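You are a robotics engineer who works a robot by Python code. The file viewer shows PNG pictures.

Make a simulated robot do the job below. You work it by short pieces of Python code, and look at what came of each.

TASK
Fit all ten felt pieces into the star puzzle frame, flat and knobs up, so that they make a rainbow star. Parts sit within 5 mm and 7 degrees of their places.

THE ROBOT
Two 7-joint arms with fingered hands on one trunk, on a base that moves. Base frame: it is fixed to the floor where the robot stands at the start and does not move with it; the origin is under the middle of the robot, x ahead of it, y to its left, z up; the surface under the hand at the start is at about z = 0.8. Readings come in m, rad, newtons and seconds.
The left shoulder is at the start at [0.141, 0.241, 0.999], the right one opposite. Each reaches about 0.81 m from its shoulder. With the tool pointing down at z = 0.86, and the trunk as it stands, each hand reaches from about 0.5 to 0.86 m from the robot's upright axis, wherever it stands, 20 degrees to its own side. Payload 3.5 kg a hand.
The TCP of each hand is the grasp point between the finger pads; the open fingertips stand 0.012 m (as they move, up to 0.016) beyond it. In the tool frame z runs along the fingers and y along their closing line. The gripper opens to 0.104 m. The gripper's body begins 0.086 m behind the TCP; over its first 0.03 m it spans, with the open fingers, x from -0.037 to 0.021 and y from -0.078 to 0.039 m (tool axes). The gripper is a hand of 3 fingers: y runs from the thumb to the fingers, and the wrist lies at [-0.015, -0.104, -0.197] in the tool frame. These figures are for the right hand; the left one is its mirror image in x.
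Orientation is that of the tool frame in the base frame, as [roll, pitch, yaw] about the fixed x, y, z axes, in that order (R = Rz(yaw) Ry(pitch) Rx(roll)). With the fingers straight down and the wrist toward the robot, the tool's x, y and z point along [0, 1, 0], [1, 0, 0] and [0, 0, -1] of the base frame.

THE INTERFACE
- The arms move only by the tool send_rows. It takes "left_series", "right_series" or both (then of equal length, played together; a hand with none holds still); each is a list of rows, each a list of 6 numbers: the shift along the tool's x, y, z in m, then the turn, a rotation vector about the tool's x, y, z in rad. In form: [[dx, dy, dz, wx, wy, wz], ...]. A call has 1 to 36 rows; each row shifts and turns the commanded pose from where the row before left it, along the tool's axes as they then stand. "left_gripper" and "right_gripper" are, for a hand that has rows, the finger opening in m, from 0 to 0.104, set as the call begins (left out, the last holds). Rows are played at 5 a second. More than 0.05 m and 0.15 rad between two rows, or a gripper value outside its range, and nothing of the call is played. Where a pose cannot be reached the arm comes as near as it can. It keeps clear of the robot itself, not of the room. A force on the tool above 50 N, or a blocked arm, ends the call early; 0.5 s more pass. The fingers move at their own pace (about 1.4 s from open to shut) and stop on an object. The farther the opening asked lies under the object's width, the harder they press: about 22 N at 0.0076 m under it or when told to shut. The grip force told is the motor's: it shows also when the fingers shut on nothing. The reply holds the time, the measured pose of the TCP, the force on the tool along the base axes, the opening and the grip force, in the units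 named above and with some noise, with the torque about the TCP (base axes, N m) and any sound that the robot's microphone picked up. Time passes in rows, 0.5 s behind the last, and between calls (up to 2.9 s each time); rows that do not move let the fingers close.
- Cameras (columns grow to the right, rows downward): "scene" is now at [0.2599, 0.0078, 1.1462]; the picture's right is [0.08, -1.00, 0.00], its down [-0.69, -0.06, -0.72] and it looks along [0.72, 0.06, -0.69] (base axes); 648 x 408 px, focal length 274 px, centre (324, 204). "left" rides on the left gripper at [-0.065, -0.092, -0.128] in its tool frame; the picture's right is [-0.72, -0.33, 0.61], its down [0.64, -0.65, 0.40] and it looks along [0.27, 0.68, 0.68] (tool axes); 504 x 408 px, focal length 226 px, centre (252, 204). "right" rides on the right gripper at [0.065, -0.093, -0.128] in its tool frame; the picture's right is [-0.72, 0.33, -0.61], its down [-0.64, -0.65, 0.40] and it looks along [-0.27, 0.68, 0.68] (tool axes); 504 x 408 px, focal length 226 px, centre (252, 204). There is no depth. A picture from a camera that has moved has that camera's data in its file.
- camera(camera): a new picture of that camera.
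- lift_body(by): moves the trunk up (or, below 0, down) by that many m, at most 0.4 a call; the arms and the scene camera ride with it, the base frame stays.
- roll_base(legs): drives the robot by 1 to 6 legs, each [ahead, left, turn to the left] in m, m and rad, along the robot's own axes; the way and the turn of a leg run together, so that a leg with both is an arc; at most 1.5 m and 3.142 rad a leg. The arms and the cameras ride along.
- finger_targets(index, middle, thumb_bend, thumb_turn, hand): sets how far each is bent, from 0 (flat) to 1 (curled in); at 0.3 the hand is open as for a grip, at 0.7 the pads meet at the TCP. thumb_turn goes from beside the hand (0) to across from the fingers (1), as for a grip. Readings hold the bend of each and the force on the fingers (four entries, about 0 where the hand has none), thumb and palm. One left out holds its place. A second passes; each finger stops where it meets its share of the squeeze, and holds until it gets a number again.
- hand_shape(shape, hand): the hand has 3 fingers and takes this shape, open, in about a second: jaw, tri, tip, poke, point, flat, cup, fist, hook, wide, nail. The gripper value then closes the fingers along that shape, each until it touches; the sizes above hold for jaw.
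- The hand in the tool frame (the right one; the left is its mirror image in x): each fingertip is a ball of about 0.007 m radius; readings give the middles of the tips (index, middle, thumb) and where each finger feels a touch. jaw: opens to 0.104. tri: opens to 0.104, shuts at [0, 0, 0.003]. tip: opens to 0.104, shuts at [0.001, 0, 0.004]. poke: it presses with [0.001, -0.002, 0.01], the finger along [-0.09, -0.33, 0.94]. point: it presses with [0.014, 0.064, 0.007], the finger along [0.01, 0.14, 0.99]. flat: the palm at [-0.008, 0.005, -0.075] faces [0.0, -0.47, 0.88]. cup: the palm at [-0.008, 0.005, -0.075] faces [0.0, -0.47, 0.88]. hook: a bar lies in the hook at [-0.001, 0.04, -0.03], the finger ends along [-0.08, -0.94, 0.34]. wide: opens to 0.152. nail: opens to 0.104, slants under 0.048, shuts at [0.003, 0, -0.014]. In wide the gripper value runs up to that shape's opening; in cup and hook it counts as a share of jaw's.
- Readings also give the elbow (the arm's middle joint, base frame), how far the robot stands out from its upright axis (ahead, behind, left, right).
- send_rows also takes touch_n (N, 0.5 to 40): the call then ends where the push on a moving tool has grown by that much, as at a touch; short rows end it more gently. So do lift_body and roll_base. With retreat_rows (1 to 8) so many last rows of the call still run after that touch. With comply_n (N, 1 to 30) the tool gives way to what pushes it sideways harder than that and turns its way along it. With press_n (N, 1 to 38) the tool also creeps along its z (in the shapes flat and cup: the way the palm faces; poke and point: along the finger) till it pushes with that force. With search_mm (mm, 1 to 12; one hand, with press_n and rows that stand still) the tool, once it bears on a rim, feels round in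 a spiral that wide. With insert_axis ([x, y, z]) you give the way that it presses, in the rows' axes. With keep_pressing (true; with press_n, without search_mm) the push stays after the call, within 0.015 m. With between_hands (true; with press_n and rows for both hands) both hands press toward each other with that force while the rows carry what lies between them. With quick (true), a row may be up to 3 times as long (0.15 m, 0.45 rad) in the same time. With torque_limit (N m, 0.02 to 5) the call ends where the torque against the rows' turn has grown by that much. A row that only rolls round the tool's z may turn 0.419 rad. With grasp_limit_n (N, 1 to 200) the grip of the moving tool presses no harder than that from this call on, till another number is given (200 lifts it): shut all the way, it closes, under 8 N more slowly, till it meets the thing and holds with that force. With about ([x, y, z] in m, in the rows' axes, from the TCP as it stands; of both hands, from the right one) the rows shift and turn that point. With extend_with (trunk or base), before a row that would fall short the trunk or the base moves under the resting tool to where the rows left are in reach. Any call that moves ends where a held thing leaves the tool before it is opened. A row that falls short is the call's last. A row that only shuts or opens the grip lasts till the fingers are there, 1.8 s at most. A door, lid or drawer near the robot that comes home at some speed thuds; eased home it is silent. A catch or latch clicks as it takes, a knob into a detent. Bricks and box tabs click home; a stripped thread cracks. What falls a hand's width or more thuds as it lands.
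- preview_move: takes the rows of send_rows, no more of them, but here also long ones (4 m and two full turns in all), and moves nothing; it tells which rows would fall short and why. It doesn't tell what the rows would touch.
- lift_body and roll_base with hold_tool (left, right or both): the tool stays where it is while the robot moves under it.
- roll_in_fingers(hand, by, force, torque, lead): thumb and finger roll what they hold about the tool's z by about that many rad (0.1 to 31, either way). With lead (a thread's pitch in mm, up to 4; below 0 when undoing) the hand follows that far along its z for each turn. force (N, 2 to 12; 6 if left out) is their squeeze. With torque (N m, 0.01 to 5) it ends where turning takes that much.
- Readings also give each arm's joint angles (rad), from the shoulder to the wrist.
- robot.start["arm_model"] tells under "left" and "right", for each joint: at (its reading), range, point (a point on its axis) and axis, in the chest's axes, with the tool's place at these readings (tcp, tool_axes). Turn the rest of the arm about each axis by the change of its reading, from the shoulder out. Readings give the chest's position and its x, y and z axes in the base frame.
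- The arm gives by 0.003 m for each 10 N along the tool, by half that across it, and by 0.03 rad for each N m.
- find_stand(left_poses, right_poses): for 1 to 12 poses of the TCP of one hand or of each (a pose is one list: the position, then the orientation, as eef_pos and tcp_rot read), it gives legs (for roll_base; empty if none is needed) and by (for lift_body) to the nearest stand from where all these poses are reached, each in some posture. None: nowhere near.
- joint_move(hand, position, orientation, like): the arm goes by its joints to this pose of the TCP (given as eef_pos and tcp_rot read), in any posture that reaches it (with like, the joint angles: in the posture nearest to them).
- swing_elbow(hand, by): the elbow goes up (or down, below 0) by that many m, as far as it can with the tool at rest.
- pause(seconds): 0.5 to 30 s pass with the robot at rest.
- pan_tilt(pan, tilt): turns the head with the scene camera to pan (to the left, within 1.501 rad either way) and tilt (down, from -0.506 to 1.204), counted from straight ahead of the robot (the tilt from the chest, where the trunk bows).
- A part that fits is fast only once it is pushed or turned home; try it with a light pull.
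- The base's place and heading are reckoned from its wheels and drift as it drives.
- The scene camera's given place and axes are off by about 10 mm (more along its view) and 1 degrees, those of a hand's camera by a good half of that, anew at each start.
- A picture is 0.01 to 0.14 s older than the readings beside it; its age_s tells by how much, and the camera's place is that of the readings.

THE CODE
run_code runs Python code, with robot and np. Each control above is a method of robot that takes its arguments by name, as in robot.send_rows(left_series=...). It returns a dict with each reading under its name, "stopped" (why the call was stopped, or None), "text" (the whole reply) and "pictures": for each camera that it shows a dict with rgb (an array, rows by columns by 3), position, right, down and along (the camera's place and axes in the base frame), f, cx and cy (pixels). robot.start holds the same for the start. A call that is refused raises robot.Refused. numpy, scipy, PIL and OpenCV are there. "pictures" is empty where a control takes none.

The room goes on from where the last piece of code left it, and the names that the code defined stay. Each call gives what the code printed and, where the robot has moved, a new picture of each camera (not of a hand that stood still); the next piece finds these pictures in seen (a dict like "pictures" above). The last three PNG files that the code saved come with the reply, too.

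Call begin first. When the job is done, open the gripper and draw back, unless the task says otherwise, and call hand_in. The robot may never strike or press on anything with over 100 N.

Request:
begin()

```text
The code runs in /workdir/runs/start0.
time_s: 0.0
left_eef_pos: [0.4853, 0.3378, 1.0764]
left_tcp_rot: [3.141, 0.0, 1.571]
left_contact_force: [-0.5, 0.0, 0.0]
left_wrist_torque: [-0.01, 0.0, 0.02]
left_width: 0.1037
left_grasp_force: 0.1
left_shape: jaw
left_bend: [0.3, 0.3, 0.3, 0.97]
left_finger forces: [0.0, 0.0, 0.0, 0.1, 0.0, 0.0]
left_fingertips: [[-0.0063, 0.0586, 0.0018], [0.011, 0.0587, 0.0044], [0.0005, -0.0589, 0.0023]]
left_joint angles: [2.164, 1.103, -0.805, 1.915, 1.532, -2.011, 0.735]
left_elbow: [0.2861, 0.5009, 1.0546]
right_eef_pos: [0.511, -0.1664, 1.0971]
right_tcp_rot: [3.141, 0.0, 1.573]
right_contact_force: [0.9, 0.2, -0.4]
right_wrist_torque: [-0.03, -0.02, 0.01]
right_width: 0.1036
right_grasp_force: 0.1
right_shape: jaw
right_bend: [0.3, 0.3, 0.3, 0.97]
right_finger forces: [0.0, 0.0, 0.0, 0.1, 0.0, 0.0]
right_fingertips: [[0.006, 0.0589, 0.0027], [-0.0103, 0.0595, 0.003], [0.0, -0.0586, 0.002]]
right_joint angles: [2.351, 0.628, -1.031, 1.82, 1.497, -2.011, 1.129]
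right_elbow: [0.3701, -0.3962, 1.1241]
trunk travel left (down, up): [-0.1, 0.654]
robot x, y, heading: [-0.0004, -0.0017, -0.001]
stands out: [0.587, 0.24, 0.575, 0.471]
chest position: [0.1224, 0.0002, 1.0055]
chest axes: [[0.9405, 0.0, -0.3397], [0.0, 1.0, 0.0], [0.3397, 0.0, 0.9405]]
head pan, tilt: [0.084, 0.768]
at 0 s; pictures: scene, right, left
```

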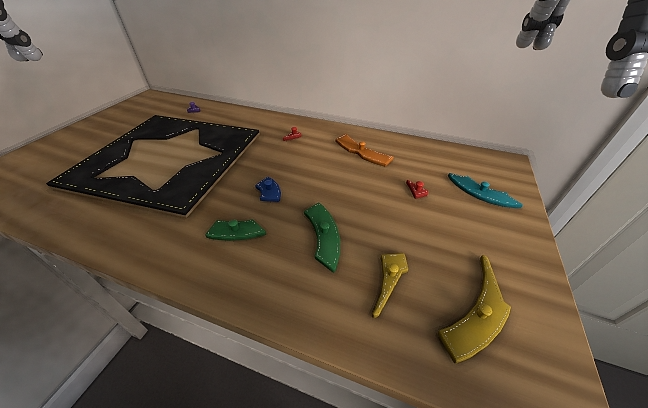

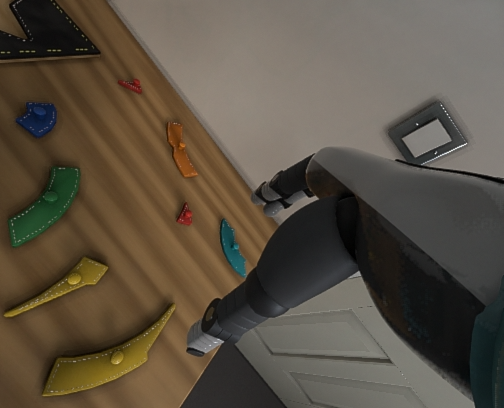

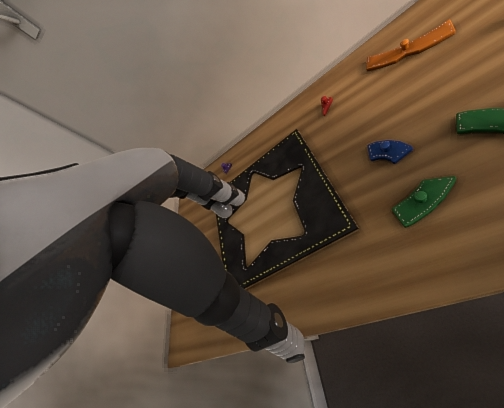

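```python
import numpy as np, cv2, os, time
from PIL import Image
from scipy.spatial.transform import Rotation as Rot
print(os.getcwd())
S=robot.start
print({k:(v if k not in('pictures','text') else '...') for k,v in S.items()})
for k,p in S['pictures'].items():
    print(k,{a:b for a,b in p.items() if a!='rgb'})
def save(name,img,scale=1):
    img=np.asarray(img)
    if scale!=1: img=cv2.resize(img,None,fx=scale,fy=scale,interpolation=cv2.INTER_CUBIC)
    Image.fromarray(img).save(name)
def proj(p,P):
    P=np.asarray(P,float); d=P-np.array(p['position'])
    z=d@np.array(p['along'])
    return np.stack([p['cx']+p['f']*(d@np.array(p['right']))/z, p['cy']+p['f']*(d@np.array(p['down']))/z],-1)
def ray(p,uv):
    uv=np.asarray(uv,float)
    return np.array(p['along'])+((uv[...,0:1]-p['cx'])/p['f'])*np.array(p['right'])+((uv[...,1:2]-p['cy'])/p['f'])*np.array(p['down'])
def back(p,uv,z):
    r=ray(p,uv); o=np.array(p['position'])
    return o+r*((z-o[2])/r[...,2:3])
def ortho(p,z,x0,x1,y0,y1,res):
    # image up = +x, left=+y
    xs=np.arange(x1,x0,-res); ys=np.arange(y1,y0,-res)
    X,Y=np.meshgrid(xs,ys,indexing='ij')
    P=np.stack([X,Y,np.full_like(X,z)],-1)
    uv=proj(p,P).astype(np.float32)
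    bad=((P-np.array(p['position']))@np.array(p['along']))<0.01
    uv[bad]=-100
    return cv2.remap(np.ascontiguousarray(p['rgb']),uv[...,0],uv[...,1],cv2.INTER_CUBIC)
save('a.png',S['pictures']['scene']['rgb'],2.5)
save('b.png',ortho(S['pictures']['scene'],0.8,0.2,1.2,-0.5,0.9,0.001))
```

```text
/workdir/runs/start0
{'stopped': None, 'text': '...', 'time_s': 0.0, 'left_eef_pos': [0.4853, 0.3378, 1.0764], 'left_tcp_rot': [3.141, 0.0, 1.571], 'left_contact_force': [-0.5, 0.0, 0.0], 'left_wrist_torque': [-0.01, 0.0, 0.02], 'left_width': 0.1037, 'left_grasp_force': 0.1, 'left_shape': 'jaw', 'left_bend': [0.3, 0.3, 0.3, 0.97], 'left_finger forces': [0.0, 0.0, 0.0, 0.1, 0.0, 0.0], 'left_fingertips': [[-0.0063, 0.0586, 0.0018], [0.011, 0.0587, 0.0044], [0.0005, -0.0589, 0.0023]], 'left_joint angles': [2.164, 1.103, -0.805, 1.915, 1.532, -2.011, 0.735], 'left_elbow': [0.2861, 0.5009, 1.0546], 'right_eef_pos': [0.511, -0.1664, 1.0971], 'right_tcp_rot': [3.141, 0.0, 1.573], 'right_contact_force': [0.9, 0.2, -0.4], 'right_wrist_torque': [-0.03, -0.02, 0.01], 'right_width': 0.1036, 'right_grasp_force': 0.1, 'right_shape': 'jaw', 'right_bend': [0.3, 0.3, 0.3, 0.97], 'right_finger forces': [0.0, 0.0, 0.0, 0.1, 0.0, 0.0], 'right_fingertips': [[0.006, 0.0589, 0.0027], [-0.0103, 0.0595, 0.003], [0.0, -0.0586, 0.002]], 'right_joint angles': [2.351, 0.628, -1.031, 1.82, 1.497, -2.011, 1.129], 'right_elbow': [0.3701, -0.3962, 1.1241], 'trunk travel left (down, up)': [-0.1, 0.654], 'robot x, y, heading': [-0.0004, -0.0017, -0.001], 'stands out': [0.587, 0.24, 0.575, 0.471], 'chest position': [0.1224, 0.0002, 1.0055], 'chest axes': [[0.9405, 0.0, -0.3397], [0.0, 1.0, 0.0], [0.3397, 0.0, 0.9405]], 'head pan, tilt': [0.084, 0.768], 'pictures': '...', 'arm_model': {'left': {'at': [2.16351,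 1.10235, -0.80442, 1.91393, 1.53257, -2.0101, 0.73443], 'range': [[-1.15192, 2.96706], [-0.40143, 2.56563], [-2.56563, 2.56563], [0.03491, 2.51327], [-2.86234, 2.86234], [-2.00713, 2.00713], [-3.00197, 3.00197]], 'point': [[0.02, 0.1735, 0.0], [0.02, 0.2405, 0.0], [0.0539, 0.3213, 0.0228], [0.1371, 0.5003, 0.1029], [0.1497, 0.4672, 0.1896], [0.1518, 0.3524, 0.3401], [0.1979, 0.3524, 0.31]], 'axis': [[0.0, -1.0, 0.0], [-0.5587, 0.0, 0.8294], [-0.3745, -0.8923, -0.2522], [0.9157, -0.3131, -0.2519], [-0.0112, 0.6065, -0.795], [-0.3663, -0.7423, -0.5611], [-0.8373, -0.0001, 0.5467]], 'slides': [False, False, False, False, False, False, False], 'tcp': [0.317, 0.3373, 0.1901], 'tool_axes': [[-0.0001, 1.0, 0.0], [0.9405, 0.0001, 0.3397], [0.3397, 0.0, -0.9405]]}, 'right': {'at': [2.35096, 0.62762, -1.03219, 1.82125, 1.49679, -2.00992, 1.12958], 'range': [[-1.15192, 2.96706], [-0.40143, 2.56563], [-2.56563, 2.56563], [0.03491, 2.51327], [-2.86234, 2.86234], [-2.00713, 2.00713], [-3.00197, 3.00197]], 'point': [[0.02, -0.1735, 0.0], [0.02, -0.2405, 0.0], [0.0721, -0.2937, 0.0515], [0.1934, -0.3977, 0.1924], [0.1965, -0.3361, 0.2629], [0.1691, -0.1812, 0.368], [0.2151, -0.1812, 0.338]], 'axis': [[0.0, -1.0, 0.0], [0.7035, 0.0, -0.7107], [0.5753, -0.5873, 0.5694], [-0.818, -0.4151, 0.3982], [-0.1449, 0.8187, 0.5557], [0.4947, -0.4264, 0.7572], [0.8372, 0.0, -0.5469]], 'slides': [False, False, False, False, False, False, False], 'tcp': [0.3343, -0.1661, 0.218], 'tool_axes': [[-0.0005, 1.0, -0.0006], [0.9406, 0.0006, 0.3394], [0.3394, -0.0004, -0.9406]]}}}
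scene {'position': array([0.2599, 0.0078, 1.1462]), 'right': array([ 0.0842, -0.9964,  0.    ]), 'down': array([-0.6925, -0.0586, -0.719 ]), 'along': array([ 0.7165,  0.0606, -0.695 ]), 'f': 273.8, 'cx': 324.0, 'cy': 204.0, 'age_s': 0.085}
right {'position': array([ 0.419 , -0.1016,  1.2254]), 'right': array([ 0.3258, -0.7191,  0.6138]), 'down': array([-0.6533, -0.6405, -0.4036]), 'along': array([ 0.6834, -0.2695, -0.6785]), 'f': 226.4, 'cx': 252.0, 'cy': 204.0, 'age_s': 0.114}
left {'position': array([0.3947, 0.2724, 1.2067]), 'right': array([-0.3263, -0.7191, -0.6135]), 'down': array([-0.6534,  0.6406, -0.4034]), 'along': array([ 0.683 ,  0.2693, -0.6789]), 'f': 226.4, 'cx': 252.0, 'cy': 204.0, 'age_s': 0.087}
at 0 s; pictures: a.png, b.png
```

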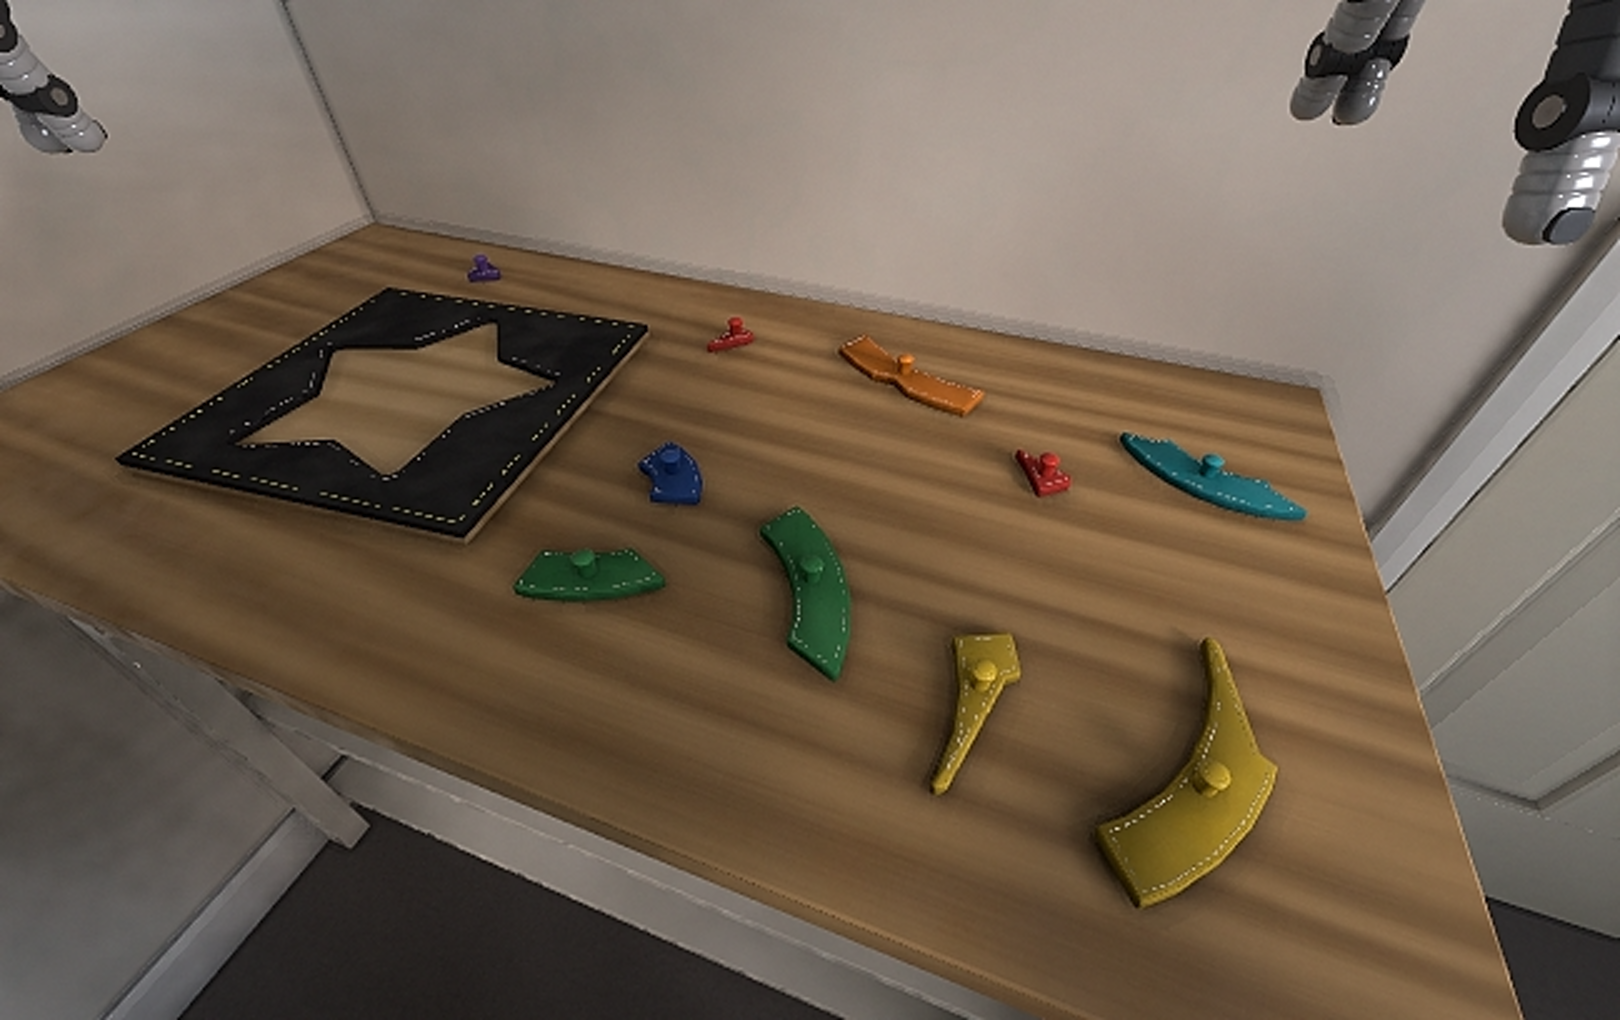

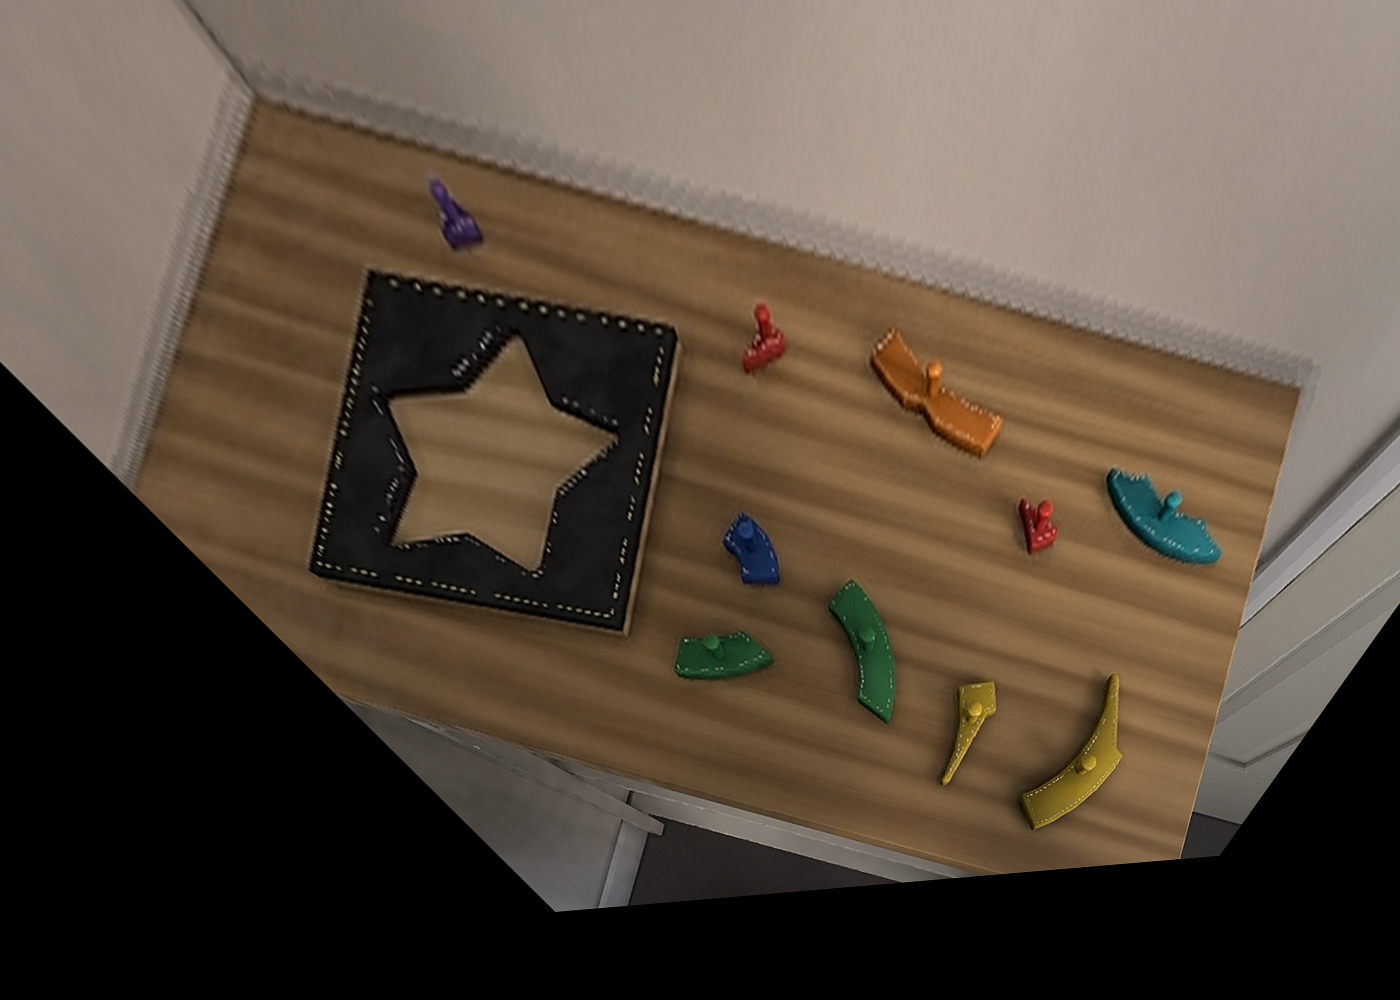

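```python
import pickle
from scipy.optimize import least_squares
LAST=dict(S)
def upd(r):
    global LAST
    for k,v in r.items():
        if k not in('pictures',): LAST[k]=v
    return r
def Rm(rpy): return Rot.from_euler('xyz',rpy).as_matrix()
def pose(h,r=None):
    r=r or LAST
    return np.array(r[h+'_eef_pos']),Rm(r[h+'_tcp_rot'])
def Rz(a): return Rot.from_euler('z',a).as_matrix()
R0=np.array([[0,1,0],[1,0,0],[0,0,-1.]])
def Rdown(yaw_deg): return Rz(np.radians(yaw_deg))@R0
def rpy(R): return Rot.from_matrix(R).as_euler('xyz').tolist()
r=upd(robot.pan_tilt(pan=0.9,tilt=0.6))
print(r['text'])
c=robot.camera(camera='scene'); print(c.keys()); print(c['text'])
save('a.png',c['pictures']['scene']['rgb'],1.5)
r=upd(robot.pan_tilt(pan=-0.9,tilt=0.7))
c=robot.camera(camera='scene')
save('b.png',c['pictures']['scene']['rgb'],1.5)
r=upd(robot.pan_tilt(pan=0.2,tilt=1.2))
```

```text
time_s: 1.5
left_eef_pos: [0.4853, 0.3378, 1.0764]
left_tcp_rot: [3.141, 0.0, 1.571]
left_contact_force: [0.2, -0.2, 0.1]
left_wrist_torque: [0.01, 0.02, -0.02]
left_width: 0.1037
left_grasp_force: 0.1
left_shape: jaw
left_bend: [0.3, 0.3, 0.3, 0.97]
left_finger forces: [0.1, 0.0, 0.1, 0.0, 0.0, 0.0]
left_fingertips: [[-0.0063, 0.0586, 0.0018], [0.011, 0.0587, 0.0044], [0.0005, -0.0589, 0.0023]]
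left_joint angles: [2.164, 1.103, -0.805, 1.915, 1.532, -2.011, 0.735]
left_elbow: [0.2861, 0.5009, 1.0546]
right_eef_pos: [0.511, -0.1664, 1.0971]
right_tcp_rot: [3.141, 0.0, 1.573]
right_contact_force: [0.1, 0.2, 0.4]
right_wrist_torque: [-0.02, 0.02, 0.0]
right_width: 0.1036
right_grasp_force: 0.0
right_shape: jaw
right_bend: [0.3, 0.3, 0.3, 0.97]
right_finger forces: [0.0, 0.0, 0.0, 0.0, 0.0, 0.1]
right_fingertips: [[0.006, 0.0589, 0.0027], [-0.0103, 0.0595, 0.003], [0.0, -0.0586, 0.002]]
right_joint angles: [2.351, 0.628, -1.031, 1.82, 1.497, -2.011, 1.129]
right_elbow: [0.3701, -0.3962, 1.1241]
trunk travel left (down, up): [-0.1, 0.654]
robot x, y, heading: [-0.0004, -0.0017, -0.001]
stands out: [0.587, 0.24, 0.575, 0.471]
chest position: [0.1224, 0.0002, 1.0055]
chest axes: [[0.9405, 0.0, -0.3397], [0.0, 1.0, 0.0], [0.3397, 0.0, 0.9405]]
head pan, tilt: [0.902, 0.6]
dict_keys(['stopped', 'text', 'taken', 'pictures'])
taken
at 5 s; pictures: scene, a.png, b.png
```

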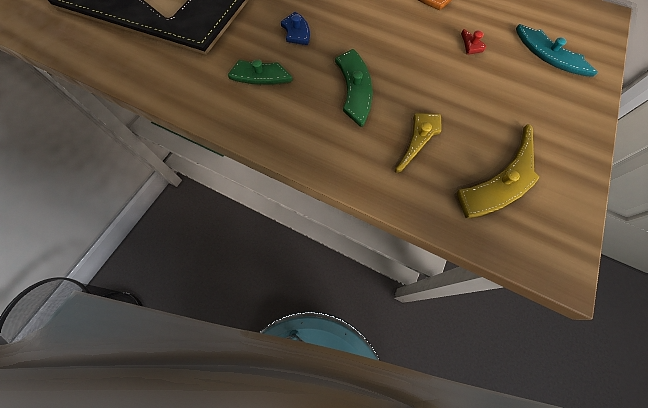

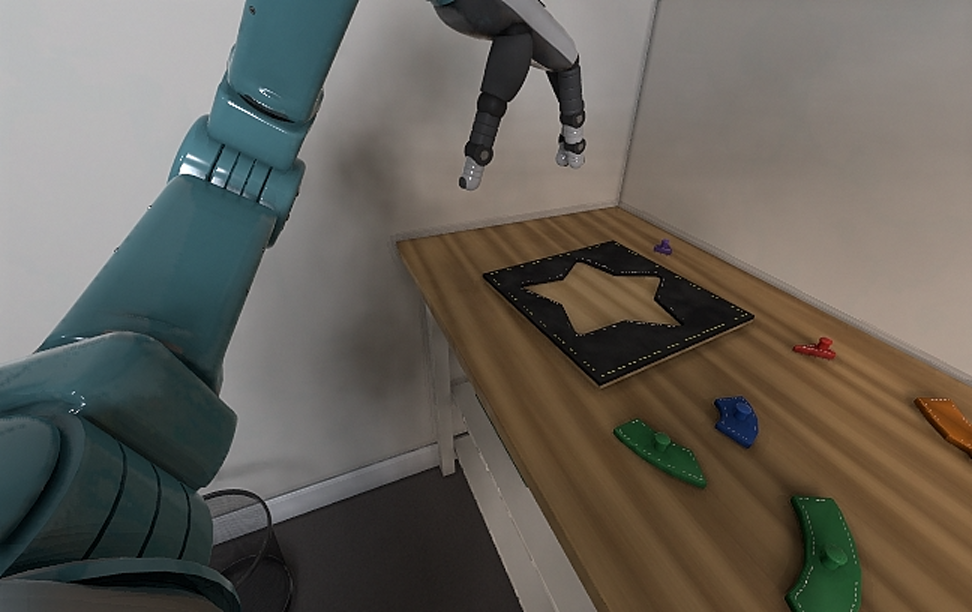

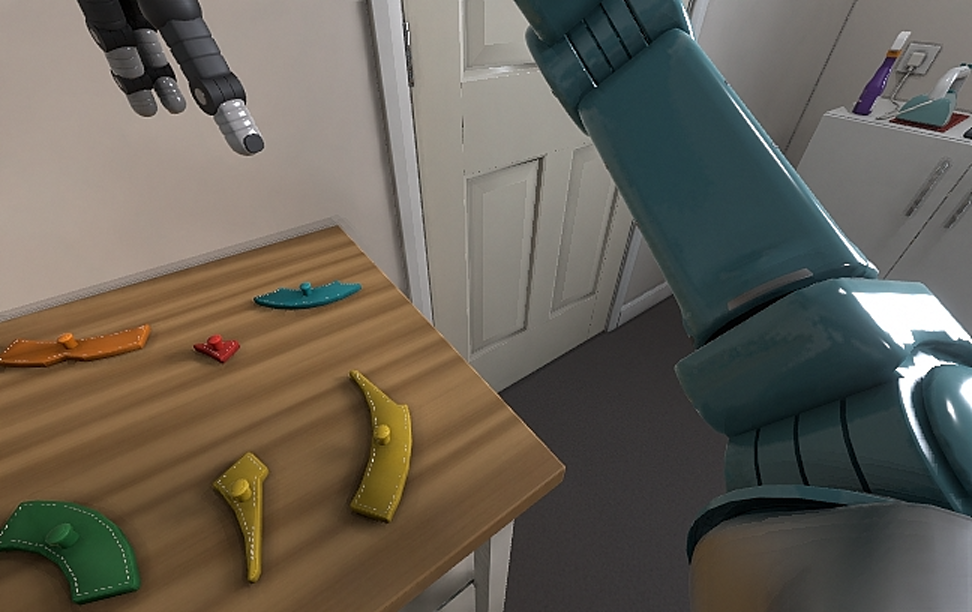

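```python
r=upd(robot.pan_tilt(pan=1.2,tilt=1.1))
c=robot.camera(camera='scene'); p=c['pictures']['scene']
print({a:b for a,b in p.items() if a!='rgb'})
save('a.png',p['rgb'],2)
AM=S['arm_model']
def fk(h,q):
    m=AM[h]; R=np.eye(3); t=np.zeros(3); pts=[];axs=[]
    for i in range(7):
        a=np.array(m['axis'][i]); a=a/np.linalg.norm(a); p0=np.array(m['point'][i])
        pts.append(R@p0+t); axs.append(R@a)
        Ri=Rot.from_rotvec(a*(q[i]-m['at'][i])).as_matrix()
        t=R@(p0-Ri@p0)+t; R=R@Ri
    return R@np.array(m['tcp'])+t, R@np.array(m['tool_axes']).T, np.array(pts), np.array(axs)
def chest(r=None):
    r=r or LAST
    return np.array(r['chest position']),np.array(r['chest axes']).T
cp,cR=chest()
for h in('left','right'):
    p_,R_,pts,_=fk(h,LAST[h+'_joint angles'])
    print(cp+cR@p_, (cR@R_).round(3)); print((cp+pts@cR.T).round(3))
r=upd(robot.pan_tilt(pan=0.1,tilt=0.8))
```

```text
{'position': array([0.1928, 0.0653, 1.119 ]), 'right': array([ 0.9319, -0.3626,  0.    ]), 'down': array([-0.3229, -0.8299, -0.455 ]), 'along': array([ 0.165 ,  0.4241, -0.8905]), 'f': 273.8, 'cx': 324.0, 'cy': 204.0, 'age_s': 0.087}
[0.48490295 0.33778593 1.07649717] [[-0.001  1.    -0.   ]
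 [ 1.     0.001  0.001]
 [ 0.001 -0.    -1.   ]]
[[0.141 0.174 0.999]
 [0.141 0.241 0.999]
 [0.181 0.322 1.009]
 [0.286 0.501 1.056]
 [0.327 0.467 1.133]
 [0.38  0.353 1.274]
 [0.414 0.353 1.23 ]]
[ 0.51083806 -0.16629696  1.09734435] [[ 0.     1.    -0.001]
 [ 1.    -0.     0.   ]
 [ 0.    -0.001 -1.   ]]
[[ 0.141 -0.173  0.999]
 [ 0.141 -0.24   0.999]
 [ 0.208 -0.294  1.029]
 [ 0.37  -0.398  1.121]
 [ 0.396 -0.336  1.186]
 [ 0.406 -0.181  1.295]
 [ 0.44  -0.181  1.251]]
at 9 s; pictures: scene, a.png
```

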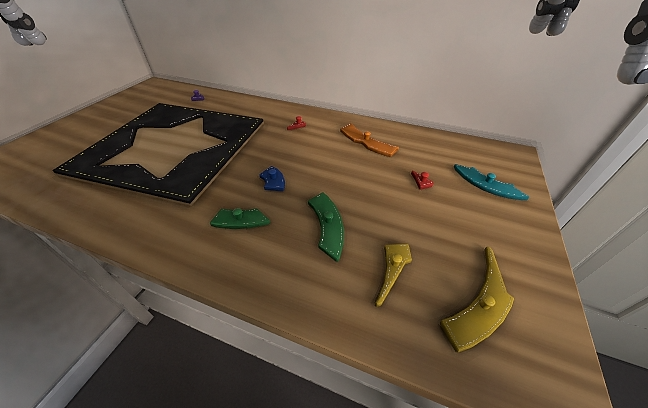

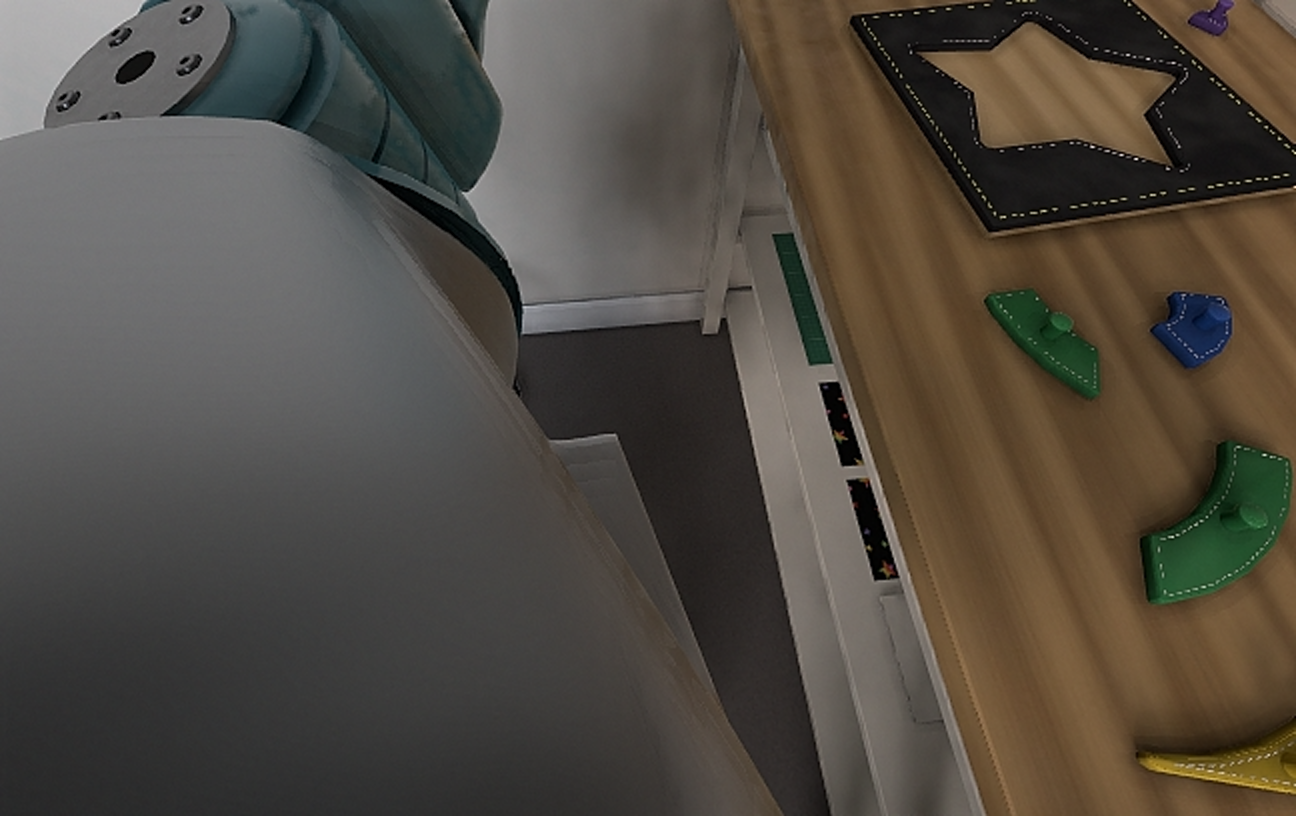

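```python
def rv(R): return Rot.from_matrix(R).as_rotvec()
def _rod(a,t):
    K=np.array([[0,-a[2],a[1]],[a[2],0,-a[0]],[-a[1],a[0],0]])
    return np.eye(3)+np.sin(t)*K+(1-np.cos(t))*K@K
_AX={h:[np.array(a)/np.linalg.norm(a) for a in AM[h]['axis']] for h in AM}
_PT={h:[np.array(a) for a in AM[h]['point']] for h in AM}
def fk(h,q):
    m=AM[h]; R=np.eye(3); t=np.zeros(3); pts=[];axs=[]
    for i in range(7):
        a=_AX[h][i]; p0=_PT[h][i]
        pts.append(R@p0+t); axs.append(R@a)
        Ri=_rod(a,q[i]-m['at'][i])
        t=R@(p0-Ri@p0)+t; R=R@Ri
    return R@np.array(m['tcp'])+t, R@np.array(m['tool_axes']).T, np.array(pts), np.array(axs)
def ik(h,p,R,q0,ch=None,it=60,margin=0.03):
    cp,cR=ch or chest()
    pt=cR.T@(np.array(p)-cp); Rt=cR.T@R
    lo,hi=np.array(AM[h]['range']).T; lo=lo+margin; hi=hi-margin
    q=np.clip(np.array(q0,float),lo,hi)
    for i in range(it):
        p_,R_,pts,axs=fk(h,q)
        e=np.r_[pt-p_,0.25*cv2.Rodrigues(Rt@R_.T)[0].ravel()]
        if np.linalg.norm(e)<3e-4: break
        J=np.r_[np.cross(axs,p_-pts).T,0.25*axs.T]
        n=np.linalg.norm(e); e2=e*min(1,0.08/n)
        free=np.ones(7,bool)
        for k in range(3):
            Jf=J*free
            dq=Jf.T@np.linalg.solve(Jf@Jf.T+4e-4*np.eye(6),e2)
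            b=((q<=lo+1e-6)&(dq<0))|((q>=hi-1e-6)&(dq>0))
            if not b.any(): break
            free&=~b
        q=np.clip(q+dq,lo,hi)
    return q,np.linalg.norm(e),cp+pts@cR.T
def yawrange(h,p,ch=None,y0=0):
    q0=LAST[h+'_joint angles']
    best=None
    for ys in [y0,y0-20,y0+20,y0-40,y0+40,y0-60,y0+60]:
        q,e,_=ik(h,p,Rdown(ys),q0,ch,it=100)
        if e<1e-3: best=(ys,q);break
    if best is None: return None
    out=[]
    for s in(-1,1):
        q=best[1]; y=best[0]
        while abs(y)<200:
            q2,e,pts=ik(h,p,Rdown(y+s*10),q,ch)
            if e>1e-3: break
            q=q2;y+=s*10
        out.append(y)
    return out
t=time.time()
cp,cR=chest()
for dz in (0,0.12,0.25):
    print('dz',dz)
    for x in (0.45,0.55,0.65,0.75):
        print(x,[ (y,yawrange('left',[x,y,0.825],(cp+[0,0,dz],cR))) for y in(-0.15,0,0.15,0.3,0.45)])
print(time.time()-t)
```

```text
dz 0
0.45 [(-0.15, [-160, 10]), (0, [-200, 90]), (0.15, [30, 110]), (0.3, [-200, -20]), (0.45, [-190, 130])]
0.55 [(-0.15, [-120, 20]), (0, [-180, 110]), (0.15, [-200, 120]), (0.3, [-200, 130]), (0.45, [-160, 160])]
0.65 [(-0.15, [-80, 0]), (0, [-110, 70]), (0.15, [-120, 120]), (0.3, [-110, 140]), (0.45, [-70, 130])]
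0.75 [(-0.15, None), (0, [-50, 30]), (0.15, [-60, 60]), (0.3, [-50, 80]), (0.45, [-20, 70])]
dz 0.12
0.45 [(-0.15, [-160, 20]), (0, [-200, 60]), (0.15, [10, 60]), (0.3, [-200, -10]), (0.45, [-190, 130])]
0.55 [(-0.15, [-120, 20]), (0, [-180, 110]), (0.15, [-200, 100]), (0.3, [-200, 110]), (0.45, [-160, 150])]
0.65 [(-0.15, [-70, 0]), (0, [-100, 70]), (0.15, [-120, 110]), (0.3, [-100, 130]), (0.45, [-60, 120])]
0.75 [(-0.15, None), (0, [-50, 20]), (0.15, [-60, 60]), (0.3, [-50, 70]), (0.45, [-10, 70])]
dz 0.25
0.45 [(-0.15, [-140, 20]), (0, [-200, 80]), (0.15, [-200, 80]), (0.3, [-200, 100]), (0.45, [-180, 140])]
0.55 [(-0.15, [-100, 10]), (0, [-140, 90]), (0.15, [-200, 110]), (0.3, [-190, 130]), (0.45, [-90, 160])]
0.65 [(-0.15, None), (0, [-80, 50]), (0.15, [-90, 90]), (0.3, [-80, 110]), (0.45, [-40, 100])]
0.75 [(-0.15, None), (0, None), (0.15, [-30, 30]), (0.3, [-20, 50]), (0.45, None)]
8.013252973556519
at 9 s; pictures: none, as the robot has not moved
```

```python
def rows_to(p0,Ra,p1,Rb,step=0.03,astep=0.1,nmin=1):
    d=np.array(p1)-p0; w=rv(Ra.T@Rb)
    n=int(max(nmin,np.ceil(np.linalg.norm(d)/step),np.ceil(np.linalg.norm(w)/astep)))
    rows=[];R=Ra.copy(); dR=Rot.from_rotvec(w/n).as_matrix()
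    for i in range(n):
        rows.append(np.r_[R.T@(d/n),w/n].tolist()); R=R@dR
    return rows
def send(h,rows,grip=None,**kw):
    a={h+'_series':rows}
    if grip is not None: a[h+'_gripper']=float(grip)
    r=upd(robot.send_rows(**a,**kw))
    if r['stopped']: print('STOPPED:',r['stopped'])
    return r
def goto(h,p,R,step=0.03,astep=0.1,grip=None,hold=0,check=True,**kw):
    p0,Ra=pose(h); rows=rows_to(p0,Ra,p,R,step,astep)+[[0]*6]*hold
    r=None
    while rows:
        r=send(h,rows[:36],grip,**kw); rows=rows[36:]
        if r['stopped']: break
    p1,R1=pose(h); e=np.linalg.norm(p1-p); ea=np.linalg.norm(rv(R1.T@R))
    if check and (e>0.003 or ea>0.02): print('goto residual',(p1-p).round(4),round(ea,3), [l for l in r['text'].split('\n') if not l.startswith(('left_','right_','chest','head','stands','robot x','trunk'))])
    return r
PICS=[]
def snap(cam='left',tag=''):
    r=upd(robot.pause(seconds=0.5))
    c=robot.camera(camera=cam); p=dict(c['pictures'][cam])
    p['tag']=tag; p['cam']=cam; p['base']=np.array(LAST['robot x, y, heading']); p['epoch']=EPOCH
    if cam!='scene':
        p['tp'],p['tR']=pose(cam); p['q']=np.array(LAST[cam+'_joint angles']); p['tips']=np.array(LAST[cam+'_fingertips'])
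    p['id']=len(PICS); PICS.append(p)
    return p
EPOCH=0
def drive(legs,**kw):
    global EPOCH
    r=upd(robot.roll_base(legs=legs,**kw)); EPOCH+=1
    print('base',r['robot x, y, heading'],r['stopped'],'stands',r['stands out'])
    return r
r=drive([[0,0,np.radians(-15.5)]])
print(r['text'])
```

```text
base [0.0043, -0.0022, -0.277] None stands [0.587, 0.24, 0.575, 0.471]
time_s: 10.3
left_eef_pos: [0.5579, 0.1939, 1.0769]
left_tcp_rot: [-3.14, 0.001, 1.296]
left_contact_force: [0.2, -0.3, 0.7]
left_wrist_torque: [0.0, -0.06, 0.03]
left_width: 0.1037
left_grasp_force: 0.2
left_shape: jaw
left_bend: [0.3, 0.3, 0.3, 0.97]
left_finger forces: [0.1, 0.0, 0.0, 0.0, 0.0, 0.0]
left_fingertips: [[-0.0063, 0.0586, 0.0018], [0.011, 0.0587, 0.0044], [0.0005, -0.0589, 0.0023]]
left_joint angles: [2.164, 1.101, -0.805, 1.913, 1.532, -2.011, 0.735]
left_elbow: [0.4105, 0.4043, 1.0556]
right_eef_pos: [0.4472, -0.298, 1.097]
right_tcp_rot: [3.14, 0.0, 1.299]
right_contact_force: [0.4, 0.1, 0.5]
right_wrist_torque: [0.03, -0.04, 0.02]
right_width: 0.1036
right_grasp_force: 0.1
right_shape: jaw
right_bend: [0.3, 0.3, 0.3, 0.97]
right_finger forces: [0.0, 0.1, 0.0, 0.0, 0.0, 0.0]
right_fingertips: [[0.006, 0.0589, 0.0027], [-0.0103, 0.0595, 0.003], [0.0, -0.0586, 0.002]]
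right_joint angles: [2.351, 0.628, -1.031, 1.822, 1.497, -2.009, 1.129]
right_elbow: [0.2478, -0.4846, 1.1209]
trunk travel left (down, up): [-0.1, 0.654]
robot x, y, heading: [0.0043, -0.0022, -0.277]
stands out: [0.587, 0.24, 0.575, 0.471]
chest position: [0.1172, -0.0336, 1.0058]
chest axes: [[0.9056, -0.2541, -0.3397], [0.2701, 0.9628, -0.0002], [0.3271, -0.0916, 0.9405]]
head pan, tilt: [0.101, 0.799]
at 10 s; pictures: scene, right, left
```

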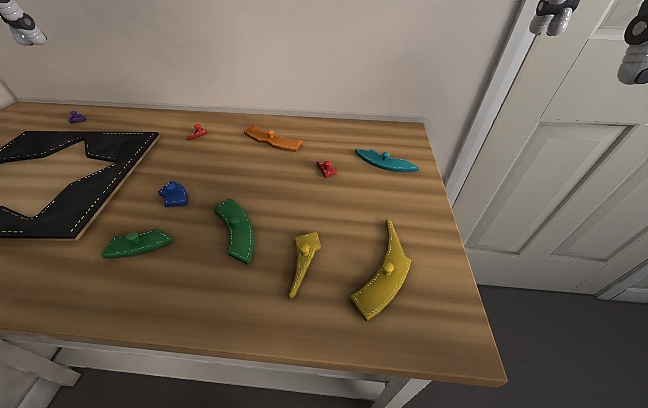

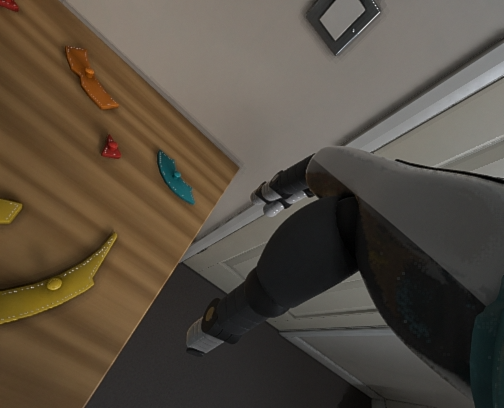

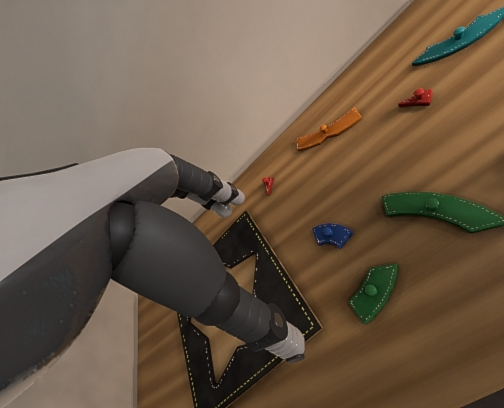

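```python
A=Rz(np.radians(15.67))   # base -> table axes
def pose(h,r=None):
    r=r or LAST
    return A@np.array(r[h+'_eef_pos']),A@Rm(r[h+'_tcp_rot'])
def chest(r=None):
    r=r or LAST
    return A@np.array(r['chest position']),A@np.array(r['chest axes']).T
def toT(p):
    p=dict(p)
    for k in('position','right','down','along'): p[k]=A@np.array(p[k])
    return p
def snap(cam='left',tag='',wait=0.5):
    r=upd(robot.pause(seconds=wait))
    c=robot.camera(camera=cam); p=toT(c['pictures'][cam])
    p['tag']=tag; p['cam']=cam; p['base']=np.array(LAST['robot x, y, heading']); p['epoch']=EPOCH
    if cam!='scene':
        p['tp'],p['tR']=pose(cam); p['q']=np.array(LAST[cam+'_joint angles']); p['tips']=np.array(LAST[cam+'_fingertips'])
    p['id']=len(PICS); PICS.append(p)
    return p
Z6=[[0]*6]
ims=[]
for sh in('jaw','tri','tip'):
    upd(robot.hand_shape(shape=sh,hand='left'))
    for w in(0.03,0.012,0.0):
        r=send('left',Z6*8,grip=w)
        print(sh,w,r['left_width'],r['left_fingertips'],r['left_bend'],r['left_grasp_force'])
        if w==0.012: ims.append(snap()['rgb'])
save('a.png',np.hstack([i[100:350,130:400] for i in ims]),2)
```

```text
jaw 0.03 0.0305 [[-0.0056, 0.0221, 0.0043], [0.0112, 0.0225, 0.0038], [0.0006, -0.0227, 0.0029]] [0.59, 0.58, 0.58, 1.0] 0.0
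jaw 0.012 0.0136 [[-0.0065, 0.0128, 0.0036], [0.0105, 0.013, 0.0039], [-0.0001, -0.0139, 0.0031]] [0.66, 0.66, 0.65, 1.0] 0.1
jaw 0.0 0.0 [[-0.0016, 0.0064, 0.0036], [0.0096, 0.0012, 0.0028], [0.0016, -0.0014, 0.0023]] [0.7, 0.72, 0.7, 1.0] 22.3
tri 0.03 0.0303 [[-0.0078, 0.022, 0.0035], [0.0081, 0.022, 0.0048], [0.0, -0.0227, 0.003]] [0.58, 0.58, 0.58, 1.0] 0.1
tri 0.012 0.0116 [[-0.009, 0.013, 0.0039], [0.0092, 0.0121, 0.0042], [0.0, -0.0148, 0.003]] [0.66, 0.66, 0.66, 1.0] 0.1
tri 0.0 0.0 [[-0.0081, -0.0006, 0.002], [0.0107, -0.0056, -0.0022], [0.0013, 0.0121, -0.0041]] [0.72, 0.75, 0.74, 1.0] 22.3
tip 0.03 0.0306 [[-0.0002, 0.0216, 0.0043], [0.0094, -0.0032, -0.0462], [-0.0002, -0.0235, 0.0029]] [0.58, 0.93, 0.59, 1.0] 0.1
tip 0.012 0.0097 [[-0.0014, 0.0132, 0.0035], [0.0094, -0.0032, -0.0462], [-0.0005, -0.0141, 0.0034]] [0.65, 0.93, 0.67, 1.0] 0.1
tip 0.0 0.0 [[-0.0016, 0.0033, 0.004], [0.0085, -0.0022, -0.0579], [0.0022, -0.003, 0.0018]] [0.7, 1.0, 0.7, 1.0] 22.0
at 37 s; pictures: scene, left, a.png
```

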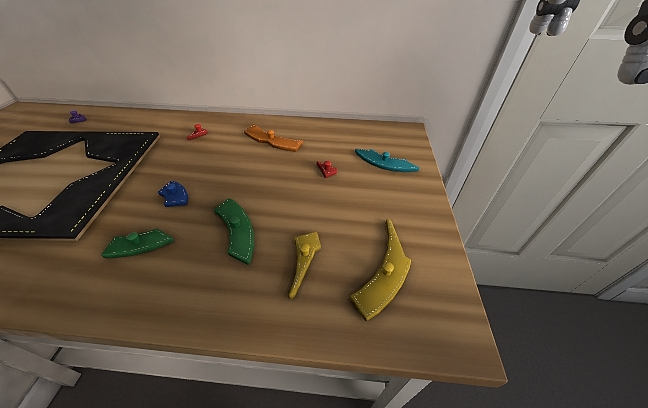

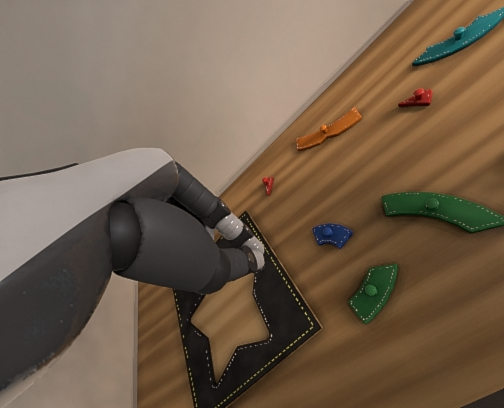

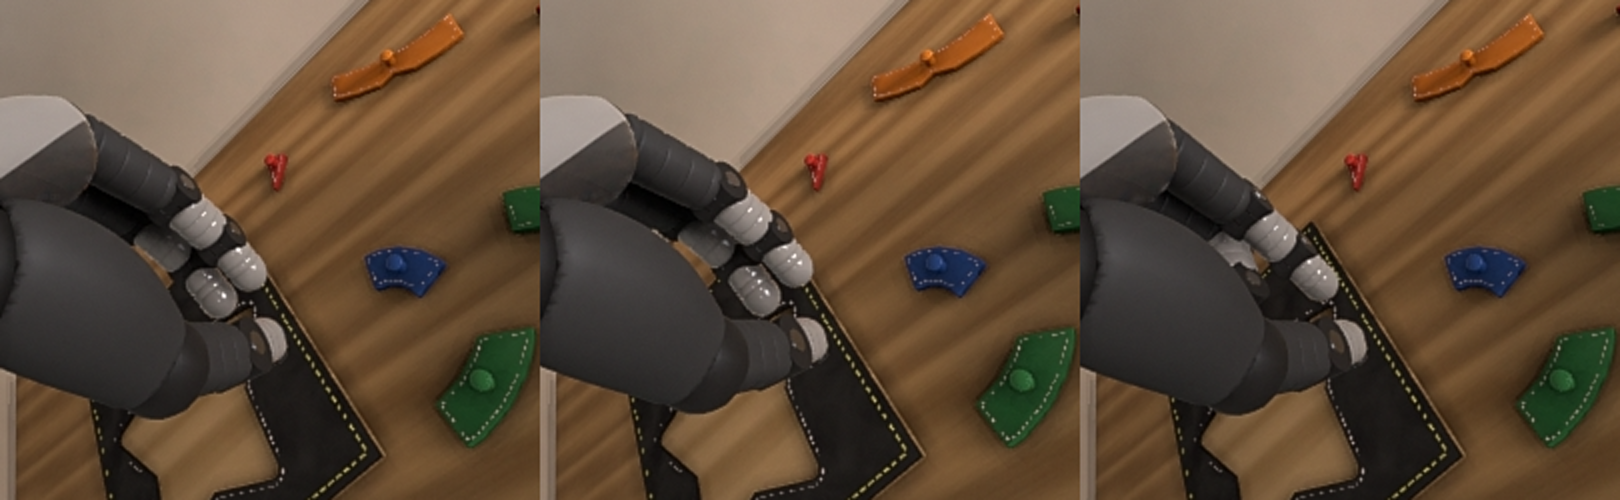

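```python
upd(robot.hand_shape(shape='tri',hand='left'))
send('left',Z6*4,grip=0.03)
goto('right',np.array([0.44,-0.42,1.05]),Rdown(-15))
print(LAST['stands out'],LAST['right_elbow'])
p=snap()
CAMT=p['tR'].T@(p['position']-p['tp']); CAMR=p['tR'].T@np.stack([p['right'],p['down'],p['along']],1)
print(CAMT,CAMR)
def Rtool(yaw,tx=0,ty=0):
    return Rdown(yaw)@Rot.from_rotvec(np.radians([tx,ty,0])).as_matrix()
def lookpose(P,yaw,tx,ty,dist,uv=(385,260)):
    R=Rtool(yaw,tx,ty)
    d=CAMR@np.array([(uv[0]-252)/226.4,(uv[1]-204)/226.4,1]); d/=np.linalg.norm(d)
    return np.array(P)-R@(CAMT+d*dist),R,R@d
for tx,ty in[(0,0),(10,0),(-10,0),(0,10),(0,-10),(15,0),(15,-5),(15,5)]:
    pp,R,d=lookpose([0.55,0.3,0.81],0,tx,ty,0.2); print(tx,ty,pp.round(3),d.round(2))
```

```text
[0.545, 0.24, 0.575, 0.601] [0.0443, -0.5686, 1.0446]
[-0.06576311 -0.09297269 -0.12698639] [[-0.71923196  0.64000929  0.27029826]
 [-0.32346325 -0.65272683  0.68508   ]
 [ 0.61483548  0.40530027  0.6765398 ]]
0 0 [0.587 0.365 0.875] [ 0.28  0.01 -0.96]
10 0 [0.597 0.365 0.868] [ 0.11  0.01 -0.99]
-10 0 [0.575 0.365 0.88 ] [ 0.44  0.01 -0.9 ]
0 10 [0.587 0.352 0.885] [ 0.28  0.17 -0.94]
0 -10 [0.587 0.375 0.863] [ 0.28 -0.16 -0.95]
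15 0 [0.602 0.365 0.863] [ 0.02  0.01 -1.  ]
15 -5 [0.602 0.37  0.857] [ 0.02 -0.08 -1.  ]
15 5 [0.603 0.359 0.869] [ 0.02  0.09 -1.  ]
at 43 s; pictures: scene, right, left
```

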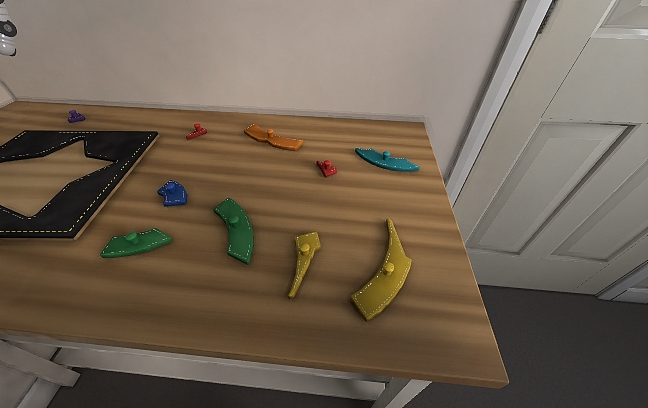

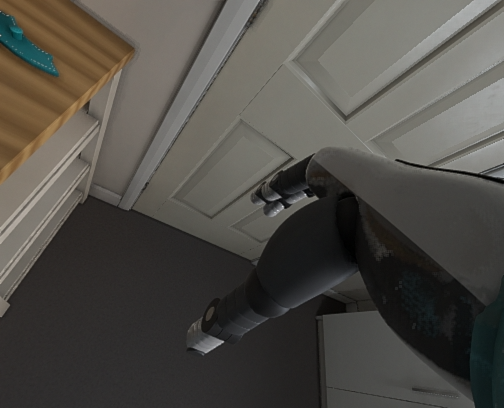

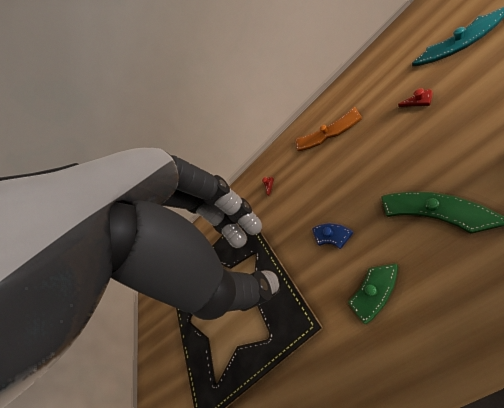

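```python
def rel(p): return p['tR'].T@(p['position']-p['tp']), np.degrees(rv(CAMR.T@p['tR'].T@np.stack([p['right'],p['down'],p['along']],1)))
for i in range(3):
    p=snap(); print(p['tp'].round(4),p['position'].round(4),rel(p)[0].round(4),rel(p)[1].round(2),LAST['left_tcp_rot'],LAST['robot x, y, heading'])
pp,R,d=lookpose([0.586,0.318,0.81],0,12,0,0.22)
goto('left',pp,R)
for i in range(3):
    p=snap(tag='blue'); print(p['tp'].round(4),p['position'].round(4),rel(p)[0].round(4),rel(p)[1].round(2),LAST['left_tcp_rot'])
print(pp,LAST['left_joint angles'],LAST['chest position'])
save('a.png',p['rgb'],2.5)
```

```text
[0.4859 0.3374 1.0779] [0.3931 0.2719 1.2051] [-0.0658 -0.093  -0.127 ] [-0.    0.01  0.  ] [-3.14, 0.001, 1.296] [0.0043, -0.0022, -0.277]
[0.4859 0.3374 1.0779] [0.3931 0.2719 1.2051] [-0.0658 -0.093  -0.127 ] [-0.01  0.01  0.  ] [-3.14, 0.001, 1.296] [0.0043, -0.0022, -0.277]
[0.4859 0.3374 1.0779] [0.3931 0.272  1.2051] [-0.0657 -0.093  -0.127 ] [-0.01  0.01 -0.  ] [-3.14, 0.001, 1.296] [0.0043, -0.0022, -0.277]
[0.6325 0.3832 0.8861] [0.5689 0.3178 1.0301] [-0.0654 -0.0918 -0.1279] [-0.04  0.22  0.03] [-2.935, 0.0, 1.297]
[0.6325 0.3833 0.8862] [0.5689 0.3179 1.0303] [-0.0654 -0.0918 -0.128 ] [-0.01  0.23  0.07] [-2.935, 0.0, 1.298]
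[0.6325 0.3833 0.8862] [0.5689 0.3179 1.0303] [-0.0654 -0.0918 -0.128 ] [-0.01  0.23  0.06] [-2.935, 0.0, 1.298]
[0.63389494 0.3826338  0.88582504] [1.855, 1.012, -1.147, 1.471, 1.316, -1.538, 0.408] [0.1158, -0.0333, 1.0078]
at 49 s; pictures: scene, left, a.png
```

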